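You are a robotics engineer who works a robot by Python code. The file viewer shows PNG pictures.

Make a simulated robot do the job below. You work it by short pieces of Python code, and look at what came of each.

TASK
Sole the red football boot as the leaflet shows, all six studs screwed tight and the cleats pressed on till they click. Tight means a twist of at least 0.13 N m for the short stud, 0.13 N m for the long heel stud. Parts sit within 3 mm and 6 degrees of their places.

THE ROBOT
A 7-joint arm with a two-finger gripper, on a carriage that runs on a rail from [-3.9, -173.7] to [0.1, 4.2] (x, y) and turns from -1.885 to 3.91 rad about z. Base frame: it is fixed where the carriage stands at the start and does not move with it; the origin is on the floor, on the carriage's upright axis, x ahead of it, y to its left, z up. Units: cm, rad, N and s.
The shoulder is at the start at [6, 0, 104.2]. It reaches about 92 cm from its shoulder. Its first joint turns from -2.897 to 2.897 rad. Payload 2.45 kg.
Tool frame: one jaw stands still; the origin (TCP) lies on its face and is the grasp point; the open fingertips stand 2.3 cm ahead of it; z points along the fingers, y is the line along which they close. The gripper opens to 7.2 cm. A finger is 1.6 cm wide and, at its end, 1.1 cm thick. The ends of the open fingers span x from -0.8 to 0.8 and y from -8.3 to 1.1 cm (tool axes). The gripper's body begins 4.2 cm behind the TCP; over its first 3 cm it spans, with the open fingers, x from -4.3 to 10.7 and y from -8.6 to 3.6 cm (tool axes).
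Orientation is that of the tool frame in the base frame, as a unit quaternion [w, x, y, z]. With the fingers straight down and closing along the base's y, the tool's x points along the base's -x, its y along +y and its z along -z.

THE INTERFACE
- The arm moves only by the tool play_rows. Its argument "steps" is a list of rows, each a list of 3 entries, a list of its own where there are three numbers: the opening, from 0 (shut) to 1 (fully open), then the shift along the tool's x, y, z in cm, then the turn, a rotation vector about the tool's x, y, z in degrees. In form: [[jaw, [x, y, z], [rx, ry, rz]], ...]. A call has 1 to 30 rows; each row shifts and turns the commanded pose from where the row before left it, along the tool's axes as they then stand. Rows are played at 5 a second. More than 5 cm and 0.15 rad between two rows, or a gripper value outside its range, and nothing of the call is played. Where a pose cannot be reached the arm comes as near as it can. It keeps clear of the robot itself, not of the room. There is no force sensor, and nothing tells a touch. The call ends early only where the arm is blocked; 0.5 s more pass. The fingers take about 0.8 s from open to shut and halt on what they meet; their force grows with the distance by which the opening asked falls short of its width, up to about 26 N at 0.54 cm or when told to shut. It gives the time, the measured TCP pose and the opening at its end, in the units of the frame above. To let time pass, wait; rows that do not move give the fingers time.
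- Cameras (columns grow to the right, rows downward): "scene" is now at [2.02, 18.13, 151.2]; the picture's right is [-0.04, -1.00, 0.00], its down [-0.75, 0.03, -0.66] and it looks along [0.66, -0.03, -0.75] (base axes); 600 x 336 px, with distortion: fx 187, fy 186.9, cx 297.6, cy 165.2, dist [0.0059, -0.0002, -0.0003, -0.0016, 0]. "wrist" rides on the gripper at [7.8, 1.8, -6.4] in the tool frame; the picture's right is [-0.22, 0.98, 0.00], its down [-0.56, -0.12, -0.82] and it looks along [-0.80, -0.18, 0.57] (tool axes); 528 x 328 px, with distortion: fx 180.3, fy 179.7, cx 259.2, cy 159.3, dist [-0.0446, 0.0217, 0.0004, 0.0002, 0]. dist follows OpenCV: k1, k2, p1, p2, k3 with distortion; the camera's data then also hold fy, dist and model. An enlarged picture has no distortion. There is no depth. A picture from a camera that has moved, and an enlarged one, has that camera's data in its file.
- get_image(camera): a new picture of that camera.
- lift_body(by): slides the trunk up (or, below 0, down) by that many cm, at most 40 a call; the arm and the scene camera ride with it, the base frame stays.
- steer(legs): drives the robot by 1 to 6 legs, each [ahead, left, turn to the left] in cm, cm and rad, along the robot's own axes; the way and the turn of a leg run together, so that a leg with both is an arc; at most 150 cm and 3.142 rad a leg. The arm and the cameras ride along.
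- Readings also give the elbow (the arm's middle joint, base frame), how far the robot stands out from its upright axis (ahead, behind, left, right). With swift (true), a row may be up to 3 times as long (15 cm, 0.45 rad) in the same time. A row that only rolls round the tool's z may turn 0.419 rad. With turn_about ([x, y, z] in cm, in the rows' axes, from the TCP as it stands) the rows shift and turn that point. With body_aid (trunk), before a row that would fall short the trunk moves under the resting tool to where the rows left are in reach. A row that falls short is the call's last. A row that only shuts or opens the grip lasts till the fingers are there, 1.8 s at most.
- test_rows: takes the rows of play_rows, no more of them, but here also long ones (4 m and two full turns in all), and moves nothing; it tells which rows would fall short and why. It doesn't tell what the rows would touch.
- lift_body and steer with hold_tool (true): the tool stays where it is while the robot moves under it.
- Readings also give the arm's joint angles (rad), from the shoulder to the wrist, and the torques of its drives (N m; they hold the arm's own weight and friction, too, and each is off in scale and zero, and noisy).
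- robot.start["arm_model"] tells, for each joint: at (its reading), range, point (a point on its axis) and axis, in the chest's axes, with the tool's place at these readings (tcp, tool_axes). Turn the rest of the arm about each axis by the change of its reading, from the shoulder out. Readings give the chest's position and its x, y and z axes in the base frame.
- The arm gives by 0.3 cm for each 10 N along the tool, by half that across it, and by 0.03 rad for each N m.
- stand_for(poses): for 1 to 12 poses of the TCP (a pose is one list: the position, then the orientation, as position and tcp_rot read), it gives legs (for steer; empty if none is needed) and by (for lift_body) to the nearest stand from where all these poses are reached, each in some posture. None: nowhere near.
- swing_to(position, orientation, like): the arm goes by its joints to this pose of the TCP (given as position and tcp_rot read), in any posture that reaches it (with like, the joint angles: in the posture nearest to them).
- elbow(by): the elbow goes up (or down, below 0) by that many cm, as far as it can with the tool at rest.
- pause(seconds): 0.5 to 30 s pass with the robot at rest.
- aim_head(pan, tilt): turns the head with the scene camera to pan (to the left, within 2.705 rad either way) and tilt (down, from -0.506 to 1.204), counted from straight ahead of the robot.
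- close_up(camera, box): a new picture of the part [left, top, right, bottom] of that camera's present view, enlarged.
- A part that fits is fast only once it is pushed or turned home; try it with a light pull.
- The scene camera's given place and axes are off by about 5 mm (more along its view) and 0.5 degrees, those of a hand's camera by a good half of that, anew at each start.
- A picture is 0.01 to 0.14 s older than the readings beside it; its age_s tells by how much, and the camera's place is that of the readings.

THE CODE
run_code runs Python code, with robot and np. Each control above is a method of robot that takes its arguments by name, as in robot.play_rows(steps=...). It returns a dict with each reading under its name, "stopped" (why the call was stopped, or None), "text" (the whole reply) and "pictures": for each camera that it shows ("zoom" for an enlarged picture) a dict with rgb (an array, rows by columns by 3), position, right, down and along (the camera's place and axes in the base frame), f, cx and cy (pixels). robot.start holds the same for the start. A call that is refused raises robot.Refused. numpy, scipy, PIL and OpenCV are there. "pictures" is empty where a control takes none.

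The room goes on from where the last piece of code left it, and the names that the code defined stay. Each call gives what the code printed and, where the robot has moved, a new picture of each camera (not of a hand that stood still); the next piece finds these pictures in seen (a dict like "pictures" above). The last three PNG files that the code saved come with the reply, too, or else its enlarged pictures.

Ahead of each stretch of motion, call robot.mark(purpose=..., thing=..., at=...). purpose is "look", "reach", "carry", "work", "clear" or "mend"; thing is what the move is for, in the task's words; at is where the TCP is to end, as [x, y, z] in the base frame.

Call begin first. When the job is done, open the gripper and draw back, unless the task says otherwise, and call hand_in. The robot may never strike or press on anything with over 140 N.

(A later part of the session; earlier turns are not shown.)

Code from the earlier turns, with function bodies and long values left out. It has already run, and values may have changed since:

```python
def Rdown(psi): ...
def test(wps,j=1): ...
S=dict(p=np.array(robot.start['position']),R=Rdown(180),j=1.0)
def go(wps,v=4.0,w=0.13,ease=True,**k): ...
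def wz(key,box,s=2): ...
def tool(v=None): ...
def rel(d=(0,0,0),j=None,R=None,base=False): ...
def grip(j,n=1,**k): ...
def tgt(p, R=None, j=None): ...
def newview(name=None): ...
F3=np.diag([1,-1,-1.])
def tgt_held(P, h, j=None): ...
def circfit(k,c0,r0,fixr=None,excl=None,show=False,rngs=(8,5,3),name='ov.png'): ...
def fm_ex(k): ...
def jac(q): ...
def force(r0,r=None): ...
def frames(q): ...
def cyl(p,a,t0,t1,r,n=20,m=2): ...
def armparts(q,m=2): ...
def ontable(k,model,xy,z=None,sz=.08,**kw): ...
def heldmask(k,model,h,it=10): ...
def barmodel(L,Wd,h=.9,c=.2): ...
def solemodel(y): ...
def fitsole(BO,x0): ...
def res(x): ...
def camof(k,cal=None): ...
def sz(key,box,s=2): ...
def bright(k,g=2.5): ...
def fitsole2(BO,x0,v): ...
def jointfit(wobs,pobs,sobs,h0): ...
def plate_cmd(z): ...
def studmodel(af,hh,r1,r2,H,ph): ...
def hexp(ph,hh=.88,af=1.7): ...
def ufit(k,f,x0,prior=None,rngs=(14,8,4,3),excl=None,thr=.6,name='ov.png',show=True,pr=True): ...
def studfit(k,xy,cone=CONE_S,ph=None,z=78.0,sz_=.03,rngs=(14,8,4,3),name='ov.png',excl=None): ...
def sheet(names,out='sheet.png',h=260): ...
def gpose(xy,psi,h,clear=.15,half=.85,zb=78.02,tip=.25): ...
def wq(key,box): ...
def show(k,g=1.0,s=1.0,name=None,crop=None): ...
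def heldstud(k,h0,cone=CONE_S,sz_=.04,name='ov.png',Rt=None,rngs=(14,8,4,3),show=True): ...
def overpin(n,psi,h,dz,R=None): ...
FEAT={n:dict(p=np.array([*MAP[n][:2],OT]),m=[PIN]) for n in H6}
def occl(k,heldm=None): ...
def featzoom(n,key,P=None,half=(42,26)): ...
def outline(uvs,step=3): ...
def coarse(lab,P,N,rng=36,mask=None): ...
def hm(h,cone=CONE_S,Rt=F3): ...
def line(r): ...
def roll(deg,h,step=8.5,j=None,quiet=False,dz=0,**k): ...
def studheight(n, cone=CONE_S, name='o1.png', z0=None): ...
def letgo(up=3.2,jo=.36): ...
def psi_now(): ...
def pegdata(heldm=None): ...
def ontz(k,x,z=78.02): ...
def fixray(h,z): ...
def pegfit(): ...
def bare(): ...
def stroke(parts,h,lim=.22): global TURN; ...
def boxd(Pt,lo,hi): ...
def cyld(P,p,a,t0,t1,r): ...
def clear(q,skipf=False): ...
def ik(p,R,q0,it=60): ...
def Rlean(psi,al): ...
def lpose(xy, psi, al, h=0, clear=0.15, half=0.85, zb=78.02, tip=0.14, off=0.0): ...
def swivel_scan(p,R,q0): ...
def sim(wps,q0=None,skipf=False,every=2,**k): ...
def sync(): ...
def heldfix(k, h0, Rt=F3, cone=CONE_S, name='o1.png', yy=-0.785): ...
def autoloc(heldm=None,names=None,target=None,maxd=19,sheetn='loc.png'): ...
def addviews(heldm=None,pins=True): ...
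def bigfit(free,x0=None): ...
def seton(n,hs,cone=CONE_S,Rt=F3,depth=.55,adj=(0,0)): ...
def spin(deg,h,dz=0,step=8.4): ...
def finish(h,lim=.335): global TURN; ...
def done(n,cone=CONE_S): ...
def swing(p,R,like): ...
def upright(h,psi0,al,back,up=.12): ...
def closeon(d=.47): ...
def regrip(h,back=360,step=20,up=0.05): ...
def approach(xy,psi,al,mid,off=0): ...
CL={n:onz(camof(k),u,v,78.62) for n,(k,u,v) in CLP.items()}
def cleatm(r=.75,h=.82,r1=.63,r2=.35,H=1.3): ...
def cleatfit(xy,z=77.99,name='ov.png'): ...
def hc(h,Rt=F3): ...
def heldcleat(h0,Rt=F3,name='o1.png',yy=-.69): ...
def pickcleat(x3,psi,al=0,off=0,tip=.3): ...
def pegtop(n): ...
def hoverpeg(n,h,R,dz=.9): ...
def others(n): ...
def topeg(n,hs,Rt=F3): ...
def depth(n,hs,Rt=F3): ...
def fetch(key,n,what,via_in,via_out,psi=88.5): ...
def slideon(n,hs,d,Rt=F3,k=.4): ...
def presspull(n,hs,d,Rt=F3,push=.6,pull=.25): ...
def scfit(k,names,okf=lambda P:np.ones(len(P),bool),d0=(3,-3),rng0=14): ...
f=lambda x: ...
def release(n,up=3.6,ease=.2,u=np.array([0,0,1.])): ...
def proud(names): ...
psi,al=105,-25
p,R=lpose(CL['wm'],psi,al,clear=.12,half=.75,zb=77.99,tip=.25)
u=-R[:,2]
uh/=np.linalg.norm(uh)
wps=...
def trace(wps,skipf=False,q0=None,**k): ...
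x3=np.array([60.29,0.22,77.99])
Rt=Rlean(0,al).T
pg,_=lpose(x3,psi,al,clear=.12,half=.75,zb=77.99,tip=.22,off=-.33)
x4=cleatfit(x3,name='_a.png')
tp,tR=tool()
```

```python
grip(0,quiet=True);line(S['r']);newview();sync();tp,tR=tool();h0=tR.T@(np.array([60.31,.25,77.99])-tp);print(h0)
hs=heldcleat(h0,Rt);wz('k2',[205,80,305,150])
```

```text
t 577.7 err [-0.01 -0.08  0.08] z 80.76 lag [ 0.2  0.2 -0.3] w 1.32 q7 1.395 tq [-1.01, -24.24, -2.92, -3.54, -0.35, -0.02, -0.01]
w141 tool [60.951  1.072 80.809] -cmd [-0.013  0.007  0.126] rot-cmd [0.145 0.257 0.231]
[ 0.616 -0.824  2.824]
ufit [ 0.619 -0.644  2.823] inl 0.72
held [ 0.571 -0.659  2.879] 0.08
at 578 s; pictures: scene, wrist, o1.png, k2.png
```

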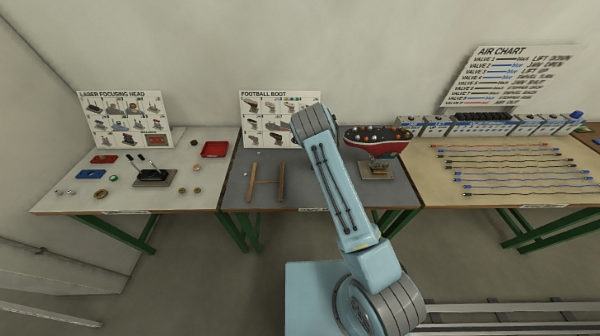

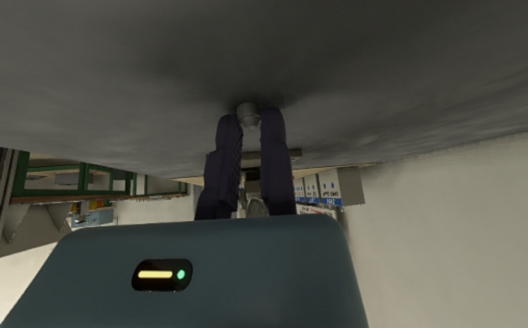

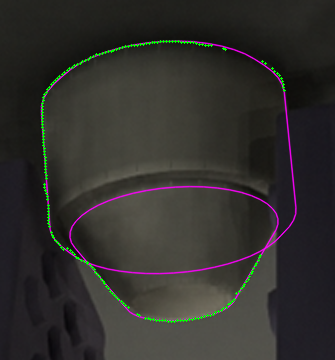

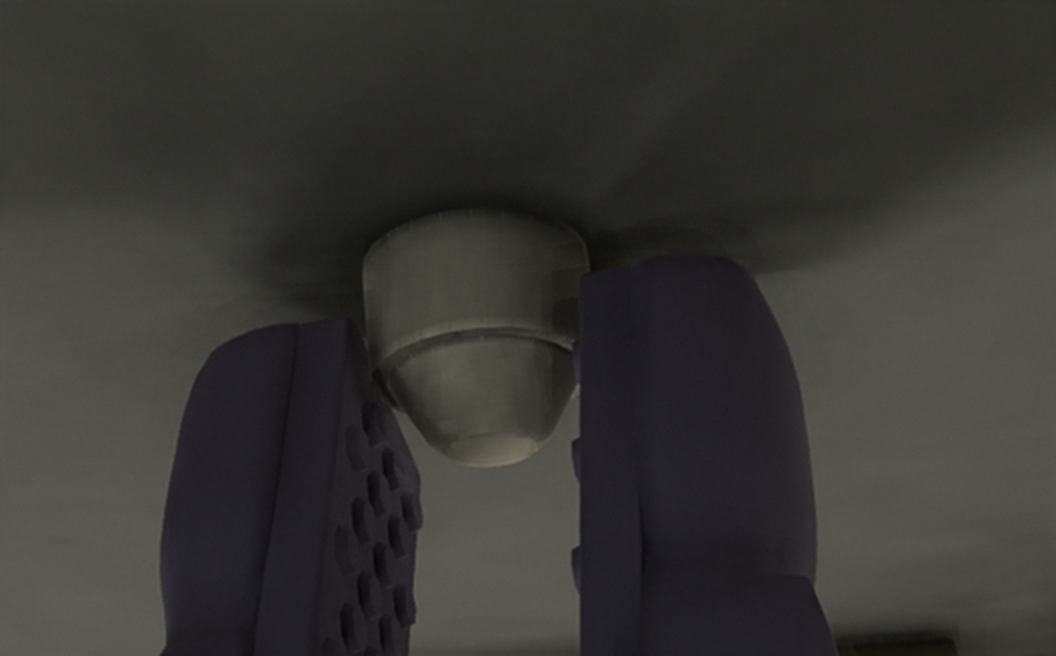

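```python
n='t';R1=Rlean(95,al);p1=hoverpeg(n,hs,R1);print(p1)
wps=[(S['p']+u*2,R,0),(S['p']+uh*5.5+[0,0,8],R,0),([60.5,7.5,99],Rlean(100,al),0),(p1+[-.3,3.5,1.5],R1,0),(p1+[0,.6,1.2],R1,0)]
q=trace(wps+[(p1,R1,0),(p1-[0,0,1.4],R1,0)],skipf=True)
print(test([(a,b) for a,b,c in wps]))
```

```text
[ 62.003  -0.154 106.33 ]
[60.7  1.9 82.6] 0.0 ('boot', 'j6', 3.6) ('table', 'cam', 5.1) [-0.43  0.98 -0.49  1.74 -0.19  0.5   1.39]
[60.1  4.2 85.8] 0.0 ('boot', 'motor', 4.2) [-0.49  0.92 -0.52  1.76 -0.21  0.56  1.39]
[59.5  6.4 88.9] 0.0 ('boot', 'motor', 5.0) [-0.55  0.86 -0.54  1.77 -0.23  0.65  1.39]
[59.9  6.8 92.8] 0.0 ('boot', 'motor', 4.1) [-0.57  0.8  -0.56  1.73 -0.27  0.77  1.36]
[60.3  7.3 96.8] 0.0 ('boot', 'motor', 4.4) [-0.59  0.75 -0.59  1.68 -0.3   0.9   1.33]
[ 60.7   6.8 100.5] 0.0 ('boot', 'motor', 5.5) [-0.59  0.71 -0.61  1.63 -0.34  1.02  1.29]
[ 61.2   5.1 104.1] 0.0 ('boot', 'motor', 6.7) [-0.56  0.68 -0.63  1.57 -0.38  1.13  1.23]
[ 61.7   3.5 107.6] 0.0 [-0.53  0.65 -0.65  1.5  -0.41  1.24  1.17]
[ 62.    0.1 106.8] 0.0 ('boot', 'hous', 7.0) [-0.47  0.66 -0.64  1.51 -0.39  1.19  1.13]
[ 62.   -0.2 104.9] 0.0 ('boot', 'hous', 5.1) [-0.46  0.68 -0.64  1.54 -0.37  1.13  1.16]
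every row is in reach
{'stopped': None, 'text': 'every row is in reach', 'every row is in reach': '', 'pictures': {}}
at 578 s; pictures: scene, wrist
```

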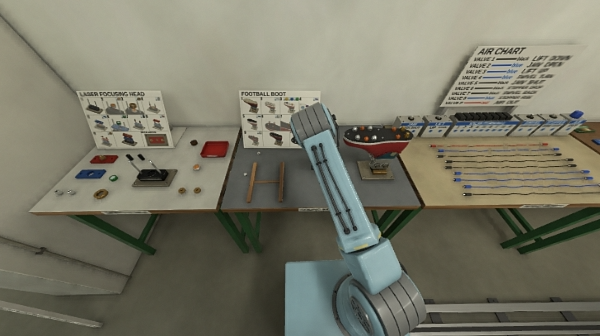

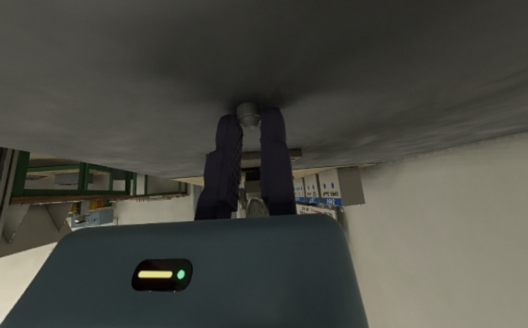

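```python
wps[2]=([60.5,8,99],Rlean(100,al),0);wps[3]=(p1+[-.3,4.5,1.5],R1,0)
robot.mark(purpose='carry',thing='white cleat',at=list(p1-[0,0,1.4]))
go(wps,v=3.6,quiet=True);go([(p1,R1,0)],v=.5,ease=False)
newview();h2=heldcleat(hs,Rt);print(h2-hs)
autoloc(hc(hs,Rt),names=list(FEAT),target=n);tp,tR=tool();print(tp+tR@hs-pegtop(n));sync();wz('k2',[190,50,310,150])
```

```text
t 581.6 pos [62.08, -0.16, 106.26] err [ 0.077 -0.006 -0.07 ] rerr [0.213 0.051 0.059] w 1.32 stop None
  q [-0.452, 0.658, -0.625, 1.52, -0.394, 1.169, 1.147] tq [-0.93, -21.19, -2.32, -6.08, -0.45, -0.22, 0.07] chest [0.11, 4.04, 104.28]
w142 tool [ 62.072  -0.204 106.29 ] -cmd [ 0.068 -0.051 -0.04 ] rot-cmd [0.14  0.013 0.058]
ufit [ 0.645 -0.632  2.799] inl 0.78
held [ 0.557 -0.659  2.901] 0.14
[-0.014 -0.     0.023]
autoloc [-0.03   0.032  0.047] {'TN': [0.12, 0.19], 'TF': [0.01, -0.03], 't': [-0.0, -0.0], 'fF': [0.0, 0.02]}
[ 0.037 -0.012  0.905]
at 582 s; pictures: scene, wrist, o1.png, loc.png, k2.png
```

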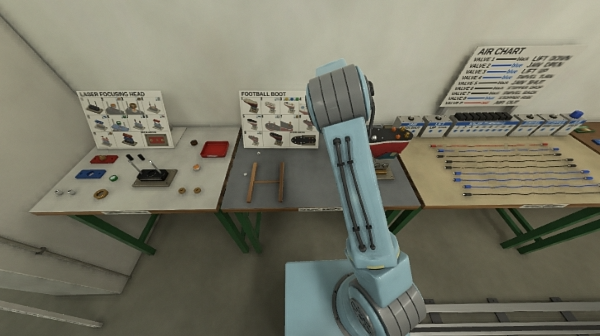

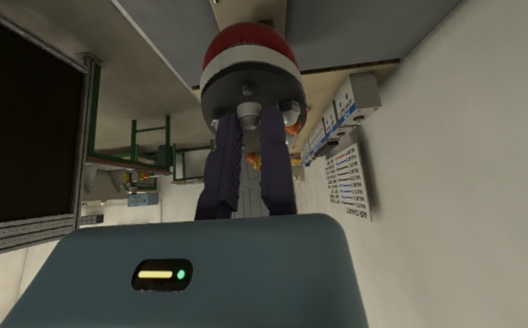

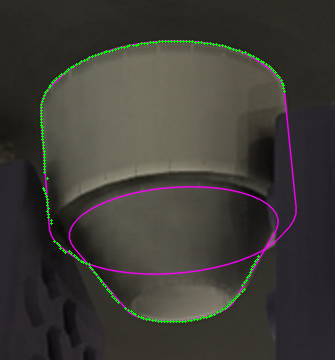

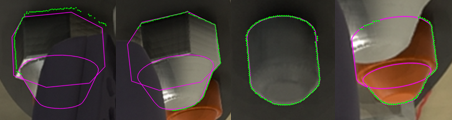

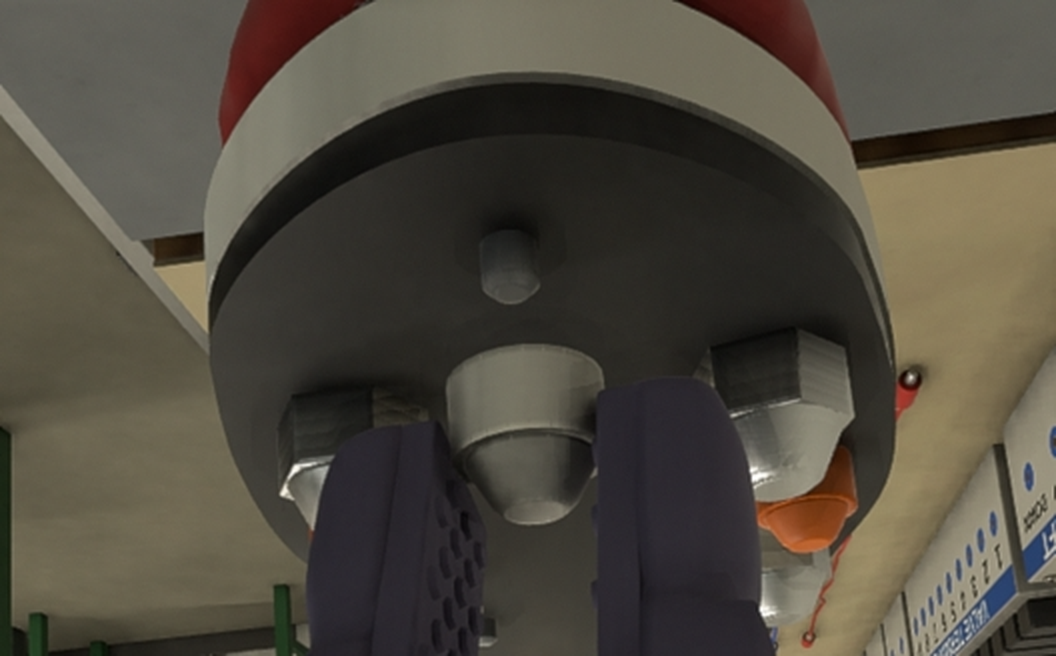

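```python
go([tgt_held(pegtop(n)+[0.02,0,.55],hs),tgt_held(pegtop(n)+[0.02,0,.2],hs)],v=.3,ease=False,quiet=True)
newview();autoloc(hc(hs,Rt),names=list(FEAT),target=n);tp,tR=tool();d=tp+tR@hs-pegtop(n);print('over',d);wz('k2',[205,70,295,135])
```

```text
w143 tool [ 61.987  -0.008 105.546] -cmd [-0.037  0.152 -0.086] rot-cmd [ 0.09  -0.007  0.127]
autoloc [-0.028 -0.018  0.028] {'TF': [0.01, -0.03], 't': [0.0, 0.0], 'fF': [-0.01, 0.04]}
over [-0.043  0.131  0.142]
at 582 s; pictures: scene, wrist, loc.png, k2.png
```

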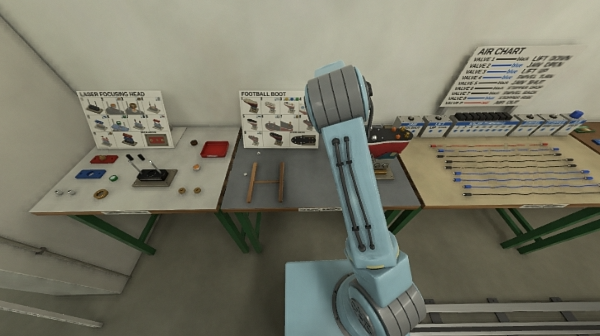

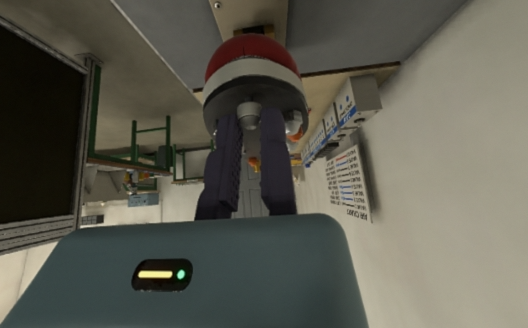

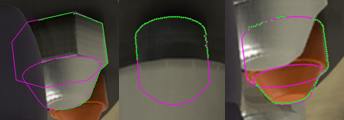

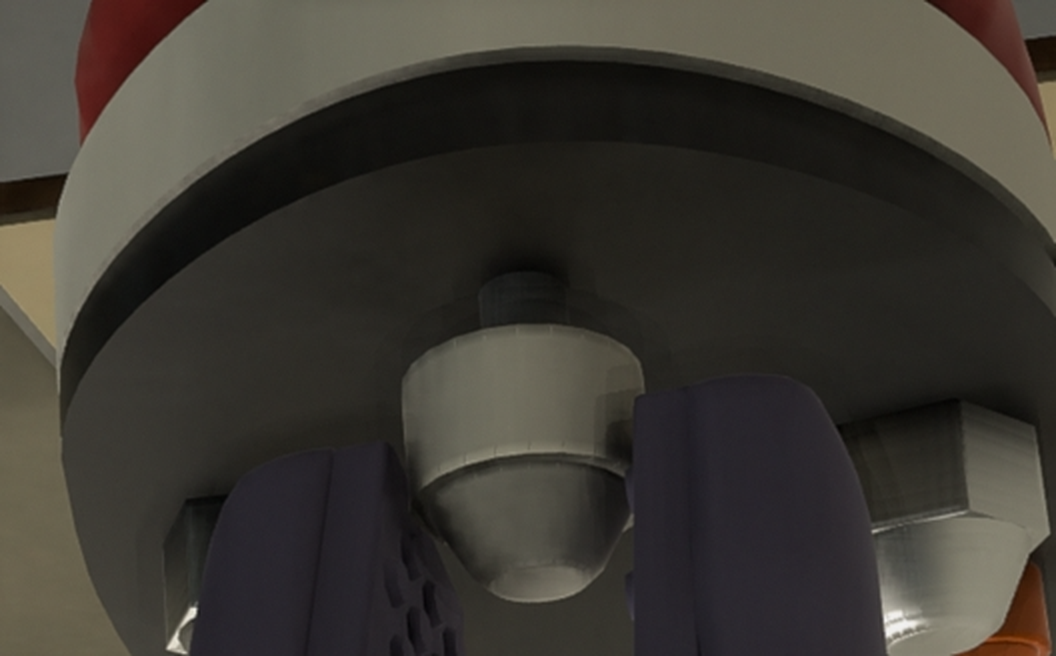

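```python
r0=S['r'];robot.mark(purpose='work',thing='white cleat',at=list(tgt_held(FEAT[n]['p'],hs)[0]))
c=np.array([d[0]*.4,d[1]*.3,0])
go([tgt_held(pegtop(n)+c+[0,0,.05],hs),tgt_held(pegtop(n)+c+[0,0,-.35],hs)],v=.15,ease=False,quiet=True)
print(force(r0));d=depth(n,hs,Rt);h2=heldcleat(hs,Rt);print(h2-hs);wz('k2',[205,70,295,135])
```

```text
[-0.565 -1.127  0.992]
w144 tool [ 62.013  -0.095 105.039] -cmd [-0.036  0.157 -0.101] rot-cmd [0.058 0.07  0.076]
autoloc [0.004 0.005 0.027] {'TF': [0.01, -0.04], 'fF': [-0.01, 0.09]}
cleat-seat [0.012 0.066 0.135]
ufit [ 0.654 -0.626  2.784] inl 0.79
held [ 0.554 -0.657  2.901] 0.16
[-0.018  0.002  0.022]
at 584 s; pictures: scene, wrist, loc.png, o1.png, k2.png
```

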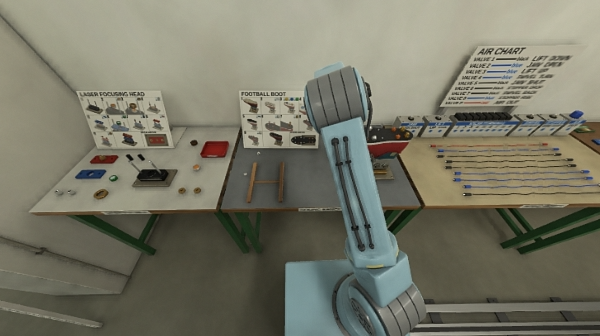

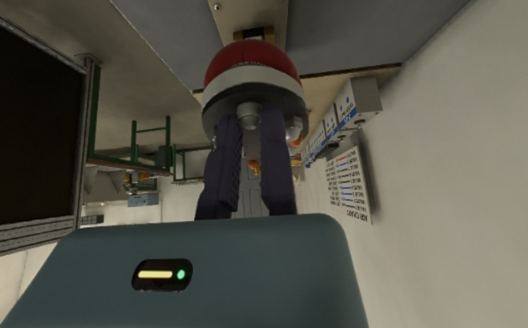

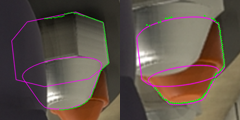

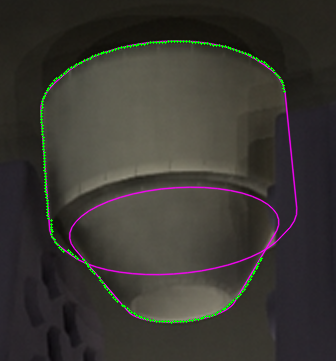

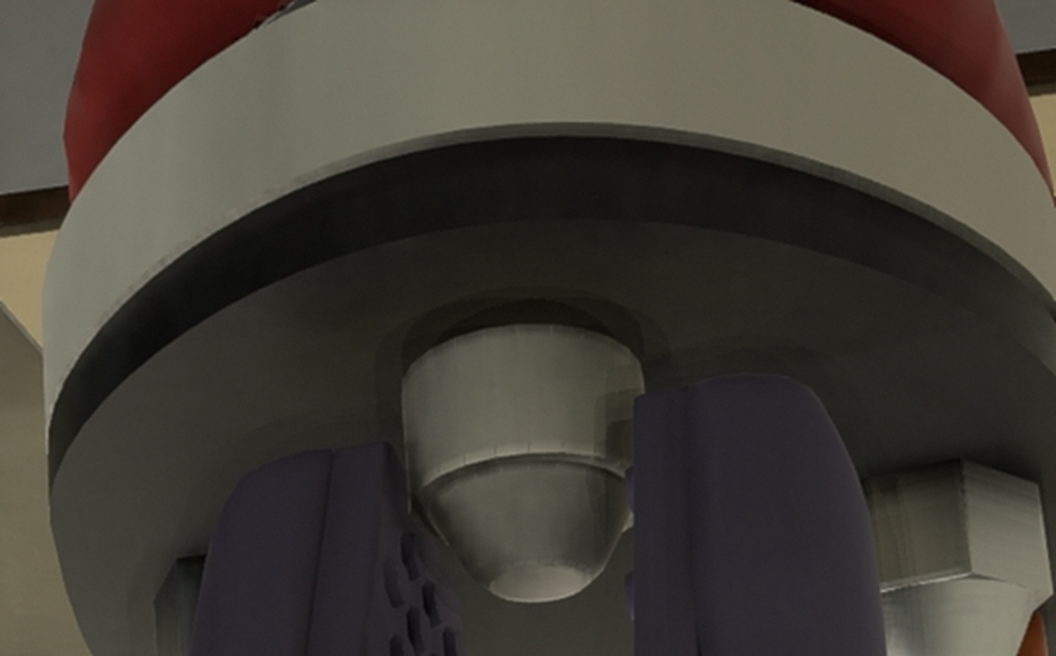

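```python
r0=S['r'];c0=S['p'].copy();d0=d.copy()
go([rel((0,-.12,-.85),base=True)],v=.2,ease=False,quiet=True);F=force(r0);print('press',F);d=depth(n,hs,Rt);h2=heldcleat(hs,Rt);print(h2-hs);wz('k2',[205,70,295,135])
```

```text
press [-2.906  0.878 15.39 ]
w145 tool [ 62.042  -0.198 104.861] -cmd [-0.007  0.173  0.571] rot-cmd [-0.137  0.02   0.11 ]
autoloc [-0.056  0.006  0.008] {'TF': [0.01, -0.03], 'fF': [-0.01, 0.07]}
cleat-seat [-0.016 -0.047 -0.06 ]
ufit [ 0.615 -0.629  2.822] inl 0.65
held [ 0.531 -0.656  2.921] 0.13
[-0.041  0.003  0.043]
at 585 s; pictures: scene, wrist, loc.png, o1.png, k2.png
```

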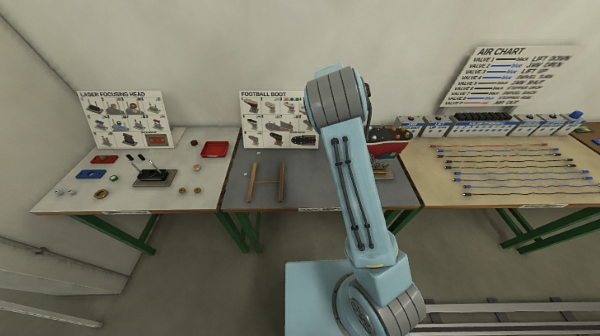

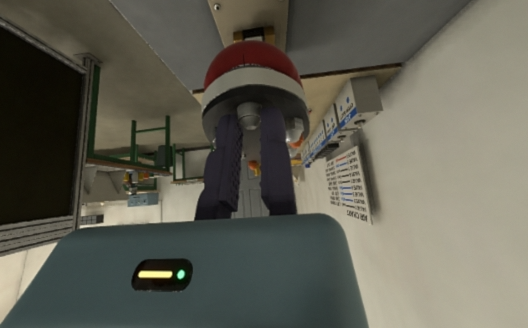

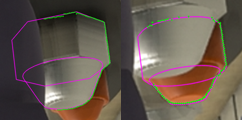

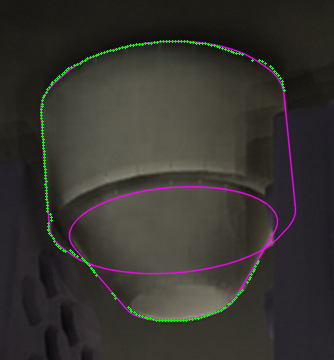

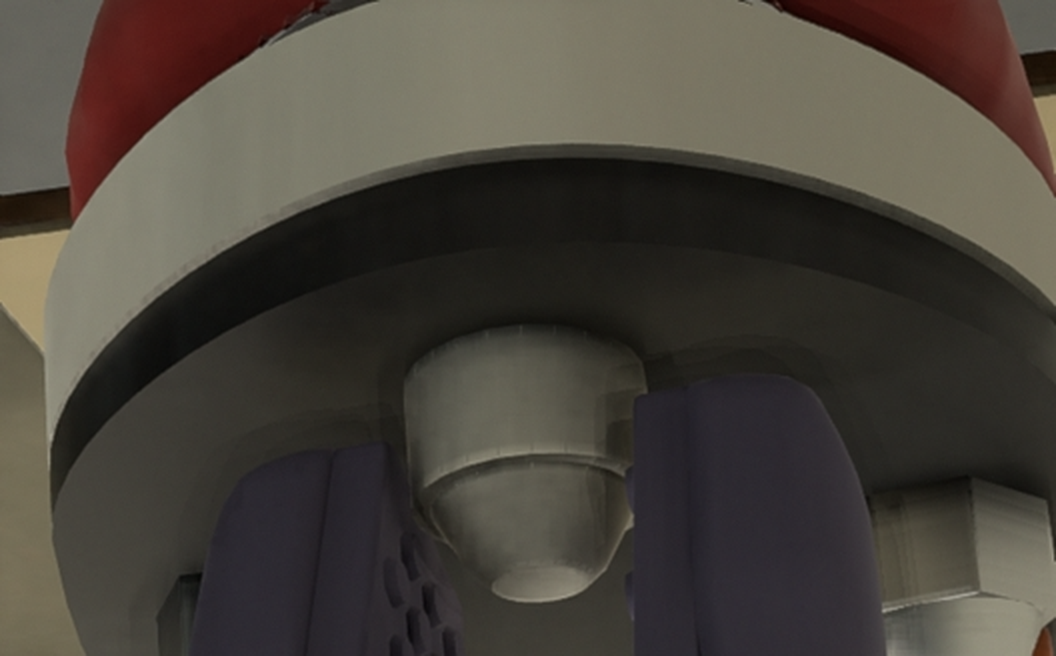

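```python
go([(c0+[0,-.09,-.02],S['R'],0)],v=.28,ease=False,quiet=True);print('pull',force(r0));d=depth(n,hs,Rt);h2=heldcleat(hs,Rt);print(h2-hs);wz('k2',[205,70,295,135])
```

```text
pull [-1.608  2.037 -3.706]
w146 tool [ 62.039  -0.243 104.904] -cmd [-0.01   0.098 -0.216] rot-cmd [0.15 0.2  0.14]
autoloc [-0.046  0.027 -0.034] {'TF': [0.01, -0.04], 'fF': [-0.01, 0.07]}
cleat-seat [-0.019 -0.057 -0.06 ]
ufit [ 0.618 -0.624  2.813] inl 0.69
held [ 0.522 -0.654  2.924] 0.15
[-0.049  0.005  0.045]
at 586 s; pictures: scene, wrist, loc.png, o1.png, k2.png
```

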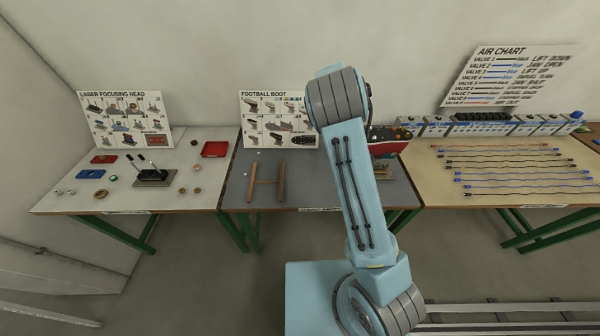

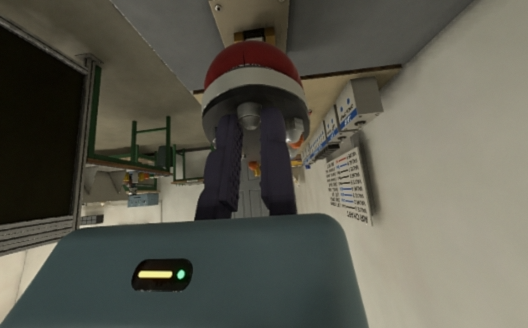

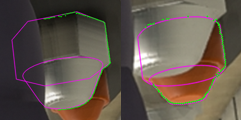

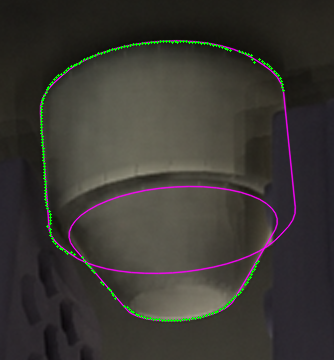

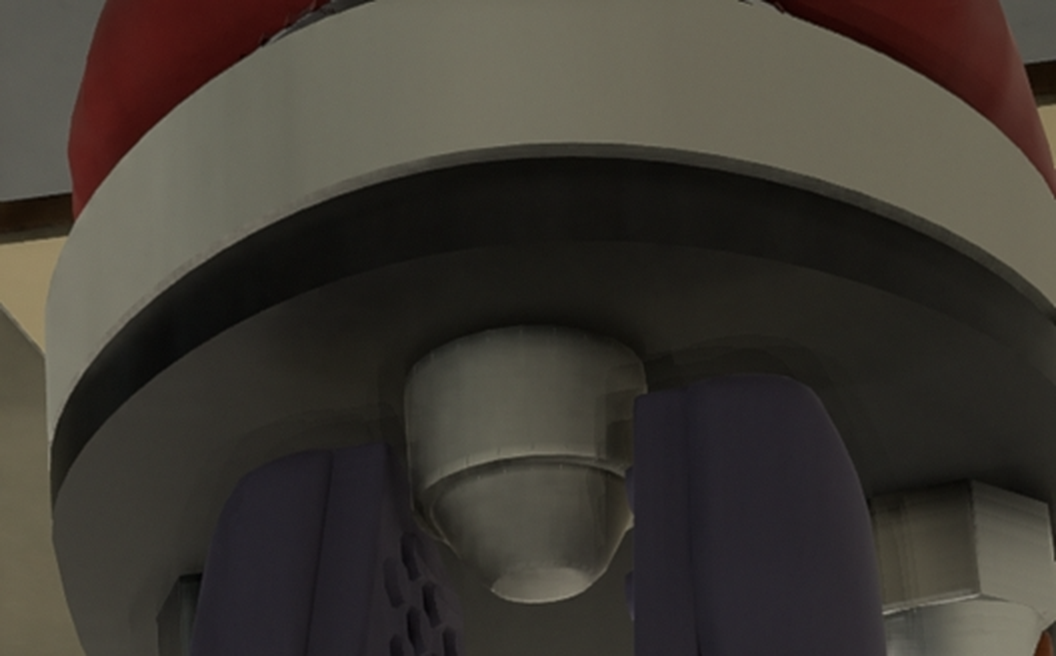

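```python
u=-S['R'][:,2].copy()
robot.mark(purpose='clear',thing='white cleat',at=list(S['p']+u*3.4))
release(n,up=3.4,ease=.15,u=u);autoloc(names=list(FEAT));proud(['t']);wz('k2',[190,40,310,140])
sz('tab',[222,140,330,208])
R=Rdown(88.5);p,_=gpose(CL['wl'],88.5,0,half=.75)
wps=[([61,14,104],Rlean(92,-15),.38),([61,38,92],R,.38),(p+[0,-.5,4.5],R,.38),(p+[0,0,2],R,.38),(p,R,.3)]
q=trace(wps);print(test([(a,b) for a,b,c in wps])['text'])
```

```text
w147 tool [ 62.23    1.296 107.964] -cmd [ 0.007  0.18  -0.087] rot-cmd [-0.02   0.006 -0.067]
autoloc [ 0.003 -0.023  0.036] {'TN': [0.01, -0.06], 'TF': [-0.01, -0.01], 't': [0.0, 0.05]}
t [0.012 0.126 0.055] 0.97
[ 62.    3.2 107.4] 0.0 ('boot', 'fing', 2.7) [-0.5   0.65 -0.62  1.48 -0.4   1.25  1.16]
[ 61.7   6.9 106.2] 0.0 ('boot', 'fing', 4.9) [-0.53  0.66 -0.6   1.49 -0.36  1.26  1.2 ]
[ 61.3  10.6 105.1] 0.0 [-0.57  0.67 -0.57  1.48 -0.32  1.27  1.25]
[ 61.   14.3 103.8] 0.0 [-0.6   0.69 -0.54  1.48 -0.27  1.28  1.3 ]
[ 61.   17.8 102.1] 0.0 [-0.62  0.72 -0.51  1.46 -0.22  1.27  1.34]
[ 61.   21.3 100.3] 0.0 [-0.65  0.76 -0.49  1.43 -0.17  1.25  1.39]
[61.  24.8 98.6] 0.0 [-0.67  0.8  -0.46  1.4  -0.13  1.24  1.44]
[61.  28.4 96.8] 0.0 [-0.69  0.84 -0.44  1.36 -0.08  1.23  1.48]
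[61.  31.9 95.1] 0.0 [-0.71  0.89 -0.41  1.3  -0.04  1.22  1.52]
[61.  35.4 93.3] 0.0 [-0.73  0.94 -0.39  1.24  0.    1.22  1.56]
[61.1 38.7 91.3] 0.0 [-0.74  1.01 -0.37  1.16  0.03  1.22  1.61]
[61.4 41.6 88.7] 0.0 ('rack', 'fing', 6.6) [-0.76  1.09 -0.37  1.06  0.03  1.24  1.65]
[61.7 44.4 86. ] 0.0 ('rack', 'fing', 4.1) [-0.77  1.19 -0.37  0.92  0.03  1.28  1.68]
[61.8 45.9 82.5] 0.0 ('rack', 'fing', 2.5) [-0.77  1.27 -0.36  0.83  0.04  1.28  1.71]
[61.8 45.9 80.6] 0.0 ('rack', 'fing', 2.5) ('table', 'hous', 6.8) [-0.77  1.31 -0.36  0.82  0.05  1.25  1.72]
every row is in reach
every row is in reach
at 588 s; pictures: scene, wrist, cmp.png, k2.png, tab.png
```

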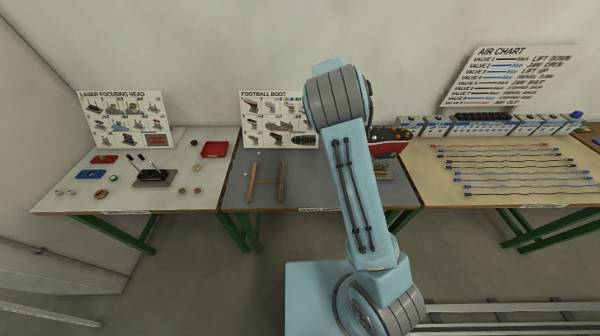

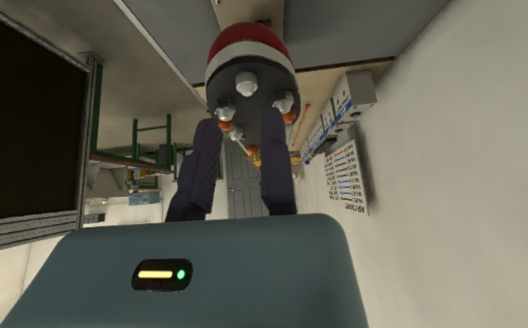

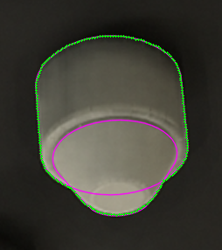

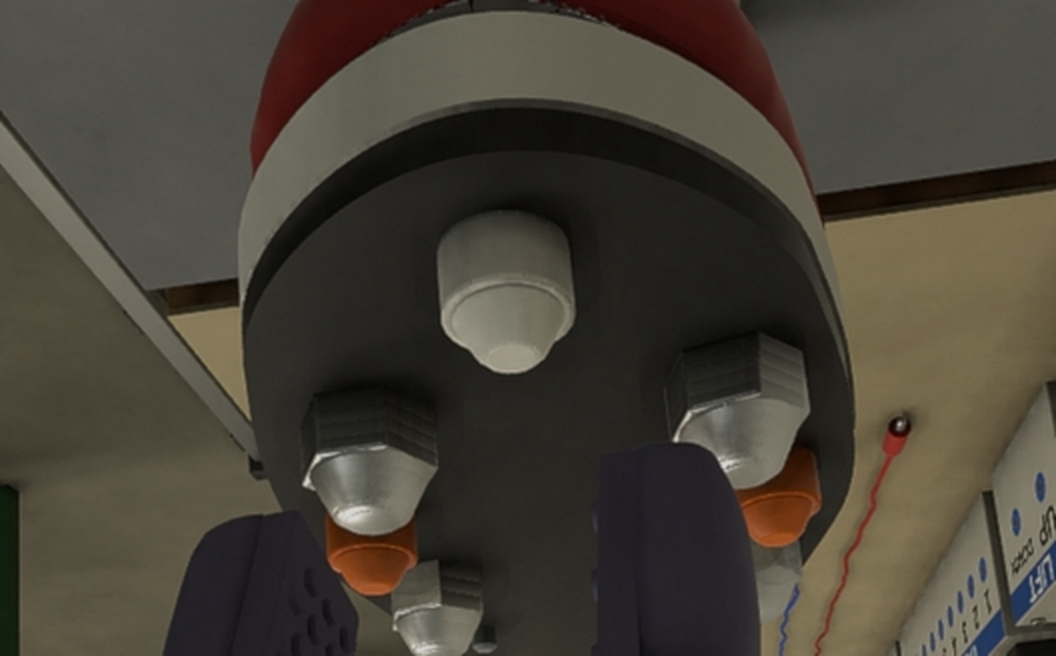

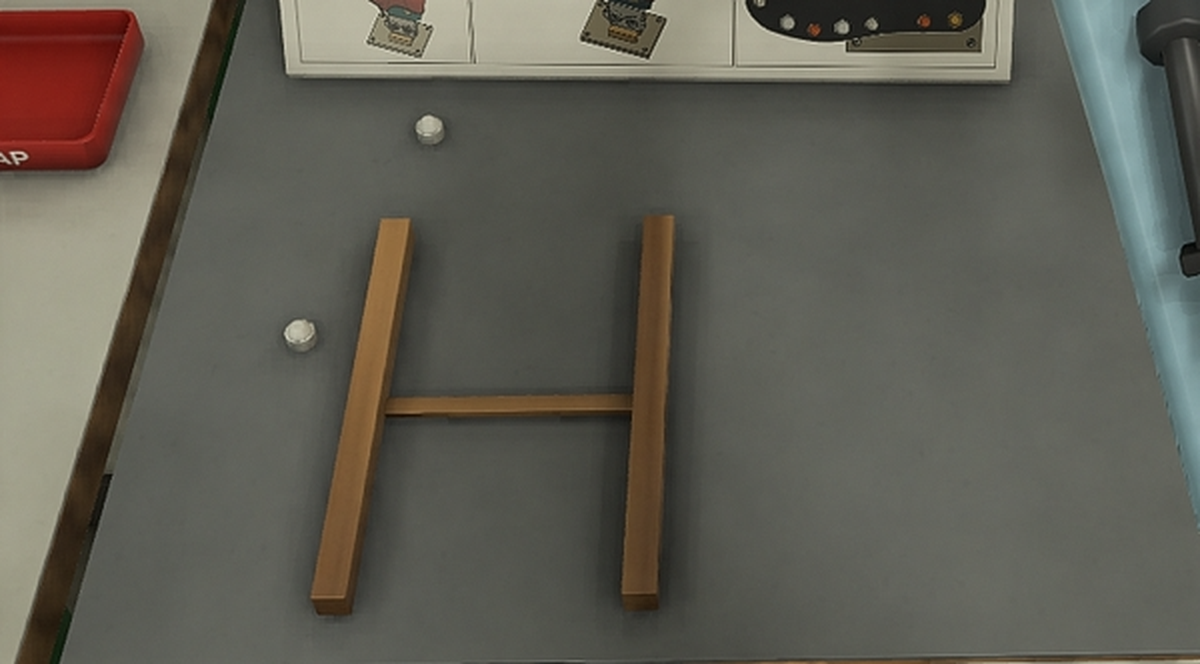

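```python
for m_ in ('wN','wF'):
    Rr=Rlean(88.5,25);pp=FEAT[m_]['p']-Rr@np.array([-.55,-.66,2.75]);qq,e=ik(pp,Rr,np.array([0.19,0.8,-0.42,1.15,-0.12,1.49,0.57]),it=200);print(m_,e,qq.round(2),clear(qq,True))
robot.mark(purpose='reach',thing='white cleat',at=list(p))
go(wps[:3],quiet=True);go([wps[3]],v=.7,ease=False,quiet=True)
newview();sync();x3=cleatfit(CL['wl'],name='_a.png')
```

```text
wN 0.0006152804520198508 [ 0.32  0.7  -0.25  1.38  0.07  1.61  0.39] {'boot': ('motor', 2.6), 'leaf': ('cam', 35.6), 'rack': ('cam', 48.6), 'table': ('motor', 28.8)}
wF 1.9631577182996445e-06 [ 0.31  0.83 -0.25  1.11  0.03  1.75  0.42] {'boot': ('motor', 2.6), 'leaf': ('cam', 31.5), 'rack': ('cam', 48.7), 'table': ('motor', 28.8)}
w148 tool [61.814 45.8   82.528] -cmd [-0.007 -0.092 -0.042] rot-cmd [-0.092  0.281 -0.14 ]
ufit [61.043 46.08  78.105] inl 1.0
cleat [61.012 45.994 77.99 ]
at 593 s; pictures: scene, wrist, _a.png
```

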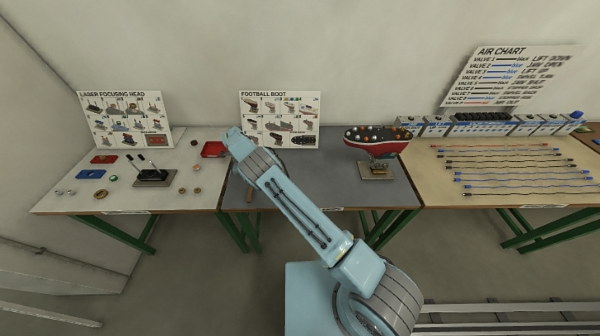

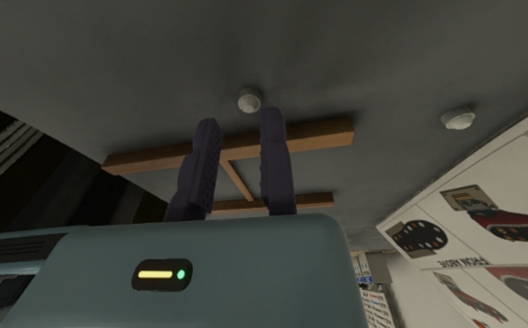

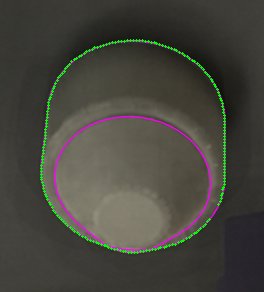

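```python
xf=cleatfit(CL['wf'],name='_b.png')
sz('bt',[340,118,384,143]);o=scfit('bt',('t','TN','TF','fN','fF'),d0=(2,0))
n='wF';Rt=F3
hs=pickcleat(x3,88.5);assert 1.25<S['r']['width']<1.6
R1=Rdown(88.5);p1=hoverpeg(n,hs,R1)
wps=[rel((0,0,-3.5)),([61.5,38,92],R1,0),([62,12,105.5],R1,0),([63,2,109.5],R1,0),(p1+[-.3,3,3],R1,0),(p1+[0,0,1.6],R1,0)]
sim(wps+[(p1,R1,0)],skipf=True);robot.mark(purpose='carry',thing='white cleat',at=list(p1-[0,0,1.4]))
go(wps,quiet=True);go([(p1,R1,0)],v=.6,ease=False,quiet=True)
newview();autoloc(hc(hs),names=list(FEAT),target=n);tp,tR=tool();print(tp+tR@hs-pegtop(n));sync()
sheet(['_b.png','o1.png'],'pick.png',h=200)
```

```text
ufit [75.49  40.905 78.037] inl 0.69
cleat [75.548 40.844 77.99 ]
t [0.4 4. ]
TN [2.9 0.9]
TF [3.3 1.8]
fN [0.8 2.8]
fF [1.2 3.7]
t 594.8 err [ 0.13 -0.03  0.26] z 80.85 lag [ 0.3 -0.   0.1] w 1.4 q7 1.717 tq [-1.21, -30.34, -1.21, -6.12, -0.02, 0.02, 0.07]
w149 tool [61.919 45.905 80.724] -cmd [ 0.038 -0.066  0.134] rot-cmd [-0.112  0.331 -0.16 ]
[ 0.068 -0.894  2.739]
ufit [ 0.181 -0.628  2.631] inl 0.87
held [ 0.074 -0.661  2.749] 0.16
worst {'boot': ('hous', 6.2, [64.0, -14.0, 106.0]), 'leaf': ('motor', 17.3, [62.0, 46.0, 83.0]), 'rack': ('motor', 7.1, [62.0, 46.0, 83.0]), 'table': ('hous', 8.8, [62.0, 46.0, 83.0])} q [ 0.08  0.75 -0.42  1.22 -0.13  1.47  0.67] elbow [ 36.  -0. 132.]
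w150 tool [ 64.581 -14.312 106.096] -cmd [ 0.154  0.041 -0.133] rot-cmd [-0.012  0.282 -0.044]
autoloc [-0.012  0.032  0.034] {'MN': [0.02, 0.0], 'MF': [-0.03, 0.02], 'wN': [-0.0, -0.01], 'wF': [0.0, -0.0]}
[0.129 0.073 0.804]
at 600 s; pictures: scene, wrist, cmp.png, loc.png, pick.png
```

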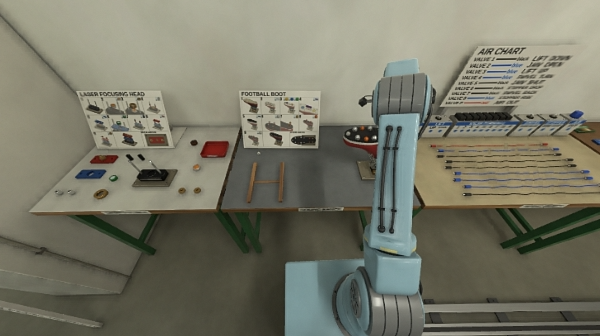

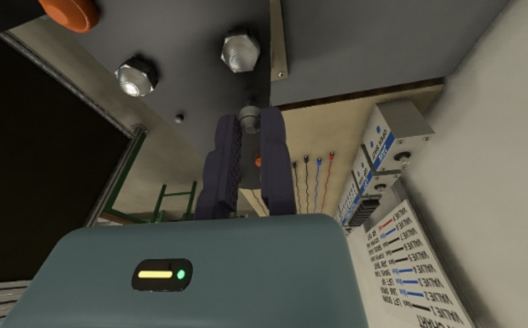

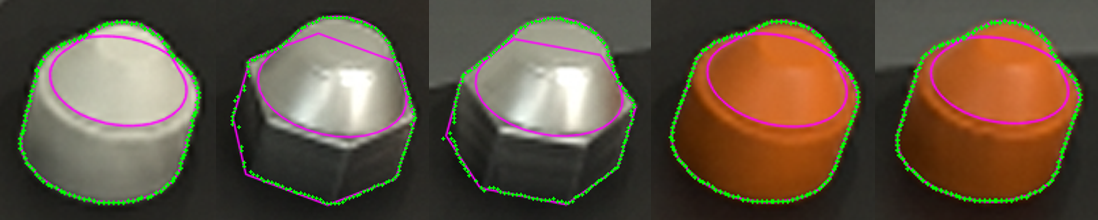

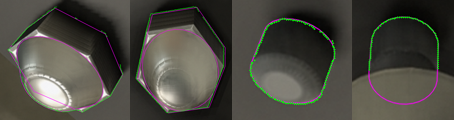

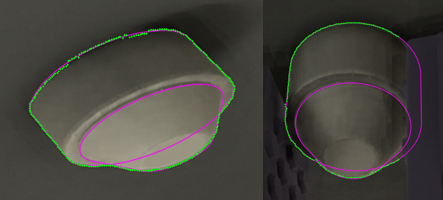

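```python
go([tgt_held(pegtop(n)+[.05,.03,.5],hs),tgt_held(pegtop(n)+[.05,.03,.15],hs)],v=.3,ease=False,quiet=True)
newview();autoloc(hc(hs),names=others(n));tp,tR=tool();d=tp+tR@hs-pegtop(n);print('over',d)
```

```text
w151 tool [ 64.533 -14.291 105.506] -cmd [0.042 0.033 0.031] rot-cmd [ 0.002  0.145 -0.13 ]
autoloc [-0.022  0.019 -0.011] {'MN': [0.0, -0.0], 'MF': [-0.01, 0.01], 'fN': [0.01, 0.0], 'wN': [-0.01, -0.02]}
over [0.078 0.084 0.168]
at 601 s; pictures: scene, wrist, loc.png
```

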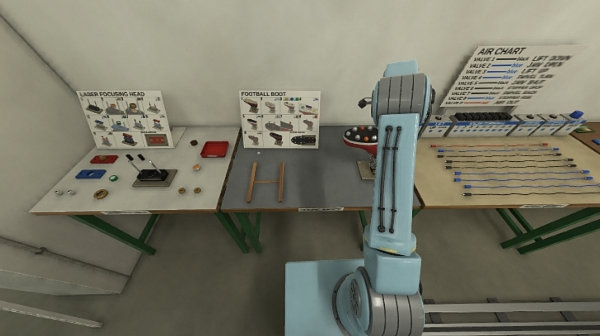

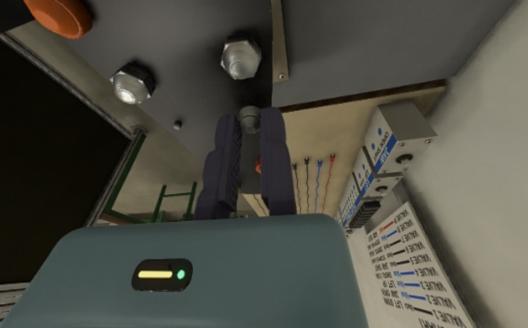

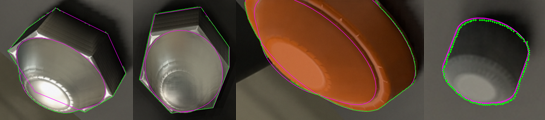

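```python
r0=S['r'];robot.mark(purpose='work',thing='white cleat',at=list(tgt_held(FEAT[n]['p'],hs)[0]))
c=np.array([d[0]*.35,d[1]*.35,0])
go([tgt_held(pegtop(n)+c+[0,0,.05],hs),tgt_held(pegtop(n)+c+[0,0,-.38],hs)],v=.15,ease=False,quiet=True)
print(force(r0));d=depth(n,hs)
```

```text
[ 1.389 -0.153 -0.377]
w152 tool [ 64.456 -14.338 104.916] -cmd [ 0.016  0.041 -0.012] rot-cmd [ 0.006  0.113 -0.068]
autoloc [-0.036 -0.011  0.02 ] {'MN': [0.0, 0.0], 'MF': [-0.01, 0.01], 'fN': [0.01, 0.0], 'wN': [-0.0, -0.02]}
cleat-seat [-0.012  0.006  0.108]
at 602 s; pictures: scene, wrist, loc.png
```

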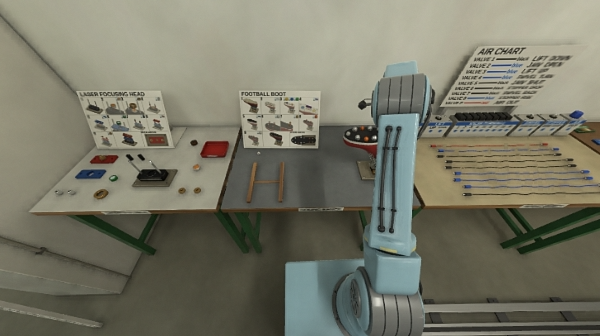

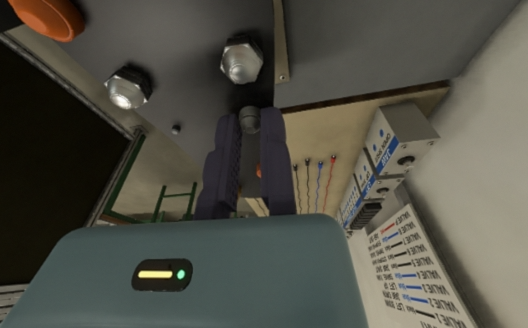

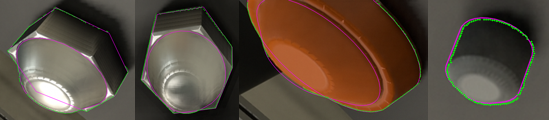

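```python
r0=S['r'];c0=S['p'].copy();d0=d.copy()
go([rel((0,0,-.95),base=True)],v=.22,ease=False,quiet=True);F=force(r0);print('press',F);d=depth(n,hs)
assert F[2]>12 and d[2]<.03
go([(c0+[0,0,.17-(d0[2]-d[2])],S['R'],0)],v=.3,ease=False,quiet=True);print('pull',force(r0));d=depth(n,hs)
```

```text
press [ 1.397  1.848 17.132]
w153 tool [ 64.454 -14.403 104.756] -cmd [ 0.014 -0.024  0.779] rot-cmd [-0.006 -0.185 -0.095]
autoloc [-0.019  0.05   0.07 ] {'MN': [0.0, 0.0], 'MF': [-0.02, 0.0], 'fN': [0.02, 0.01], 'wN': [-0.02, -0.03]}
cleat-seat [ 0.016  0.002 -0.005]
pull [ 2.89   1.118 -2.744]
w154 tool [ 64.469 -14.376 104.801] -cmd [ 0.029  0.003 -0.184] rot-cmd [ 0.016  0.073 -0.112]
autoloc [-0.015  0.023  0.033] {'MN': [0.0, 0.0], 'MF': [-0.01, 0.01], 'fN': [0.01, 0.0], 'wN': [-0.02, -0.03]}
cleat-seat [0.024 0.004 0.006]
at 604 s; pictures: scene, wrist, loc.png
```

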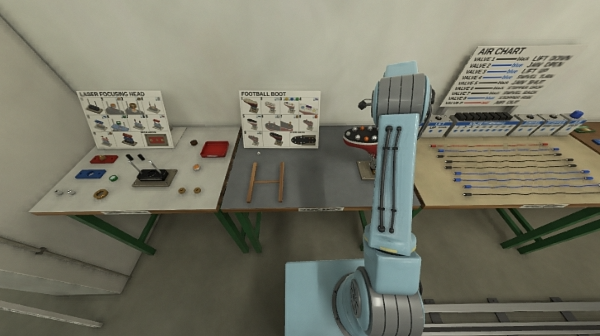

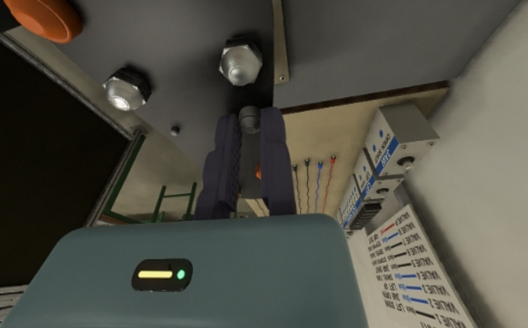

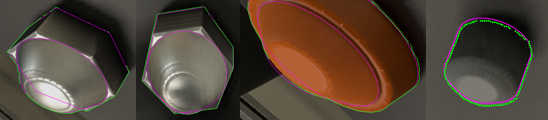

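```python
robot.mark(purpose='clear',thing='white cleat',at=list(S['p']+[0.3,0,3.4]))
release(n,ease=.17);autoloc(names=list(FEAT));proud(['wF'])
CL['wf']=np.array([75.56,40.83,78.62]);psi,al=42,25
p,R=lpose(CL['wf'],psi,al,clear=.12,half=.75,zb=77.99,tip=.2,off=.33);u=-R[:,2];print(p,u)
wps=[([64,3,109.5],Rlean(82,4),.38),([65,20,102],Rlean(62,15),.38),(p+u*9,R,.38),(p+u*4.5,R,.38),(p+u*2.2,R,.38),(p,R,.3)]
q=trace(wps);print(test([(a,b) for a,b,c in wps])['text'])
```

```text
w155 tool [ 64.597 -14.224 108.443] -cmd [-0.143  0.162  0.028] rot-cmd [0.078 0.357 0.043]
autoloc [-0.02  -0.025 -0.003] {'MN': [0.01, 0.0], 'MF': [-0.03, 0.02], 'wN': [-0.01, -0.02], 'wF': [0.01, 0.0]}
wF [0.047 0.108 0.166] 0.99
[75.665 39.754 80.613] [-0.314 -0.283  0.906]
[ 64.5 -12.2 108.6] 0.0 ('boot', 'fing', 2.1) [ 0.05  0.72 -0.43  1.2  -0.15  1.53  0.7 ]
[ 64.4  -8.2 108.8] 0.0 ('boot', 'fing', 2.3) [-0.02  0.69 -0.43  1.25 -0.13  1.51  0.78]
[ 64.3  -4.3 109.1] 0.0 ('boot', 'fing', 2.5) [-0.09  0.66 -0.43  1.29 -0.12  1.49  0.87]
[ 64.1  -0.3 109.3] 0.0 ('boot', 'fing', 2.7) [-0.16  0.65 -0.43  1.31 -0.1   1.48  0.96]
[ 64.    3.7 109.2] 0.0 ('boot', 'fing', 5.0) [-0.23  0.64 -0.44  1.34 -0.07  1.46  1.05]
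[ 64.3   7.3 107.6] 0.0 ('boot', 'fing', 7.0) [-0.28  0.65 -0.44  1.37  0.01  1.39  1.17]
[ 64.5  11.  106. ] 0.0 [-0.34  0.66 -0.44  1.4   0.1   1.31  1.29]
[ 64.7  14.6 104.4] 0.0 [-0.39  0.68 -0.44  1.43  0.18  1.23  1.4 ]
[ 64.9  18.3 102.8] 0.0 [-0.44  0.7  -0.44  1.44  0.27  1.15  1.51]
[ 65.7  21.6 100.8] 0.0 [-0.49  0.75 -0.43  1.43  0.35  1.08  1.61]
[67.1 24.5 98.5] 0.0 [-0.52  0.81 -0.43  1.39  0.42  1.02  1.7 ]
[68.4 27.5 96.2] 0.0 [-0.55  0.88 -0.44  1.33  0.49  0.96  1.78]
[69.8 30.5 93.9] 0.0 [-0.58  0.95 -0.44  1.26  0.55  0.91  1.88]
[71.1 33.5 91.6] 0.0 [-0.61  1.03 -0.46  1.18  0.6   0.87  1.98]
[72.5 36.5 89.3] 0.0 ('rack', 'fing', 7.7) [-0.64  1.12 -0.48  1.07  0.63  0.85  2.09]
[73.8 38.1 86. ] 0.0 ('leaf', 'fing', 6.8) ('rack', 'fing', 5.5) [-0.63  1.22 -0.49  0.95  0.64  0.85  2.15]
[75.  39.2 82.4] 0.0 ('leaf', 'fing', 3.9) ('rack', 'fing', 5.0) ('table', 'motor', 6.4) [-0.61  1.34 -0.51  0.8   0.64  0.87  2.2 ]
[75.7 39.8 80.6] 0.0 ('leaf', 'fing', 2.5) ('rack', 'hous', 3.9) ('table', 'motor', 4.6) [-0.6   1.4  -0.52  0.69  0.63  0.9   2.24]
every row is in reach
every row is in reach
at 606 s; pictures: scene, wrist, loc.png, cmp.png
```

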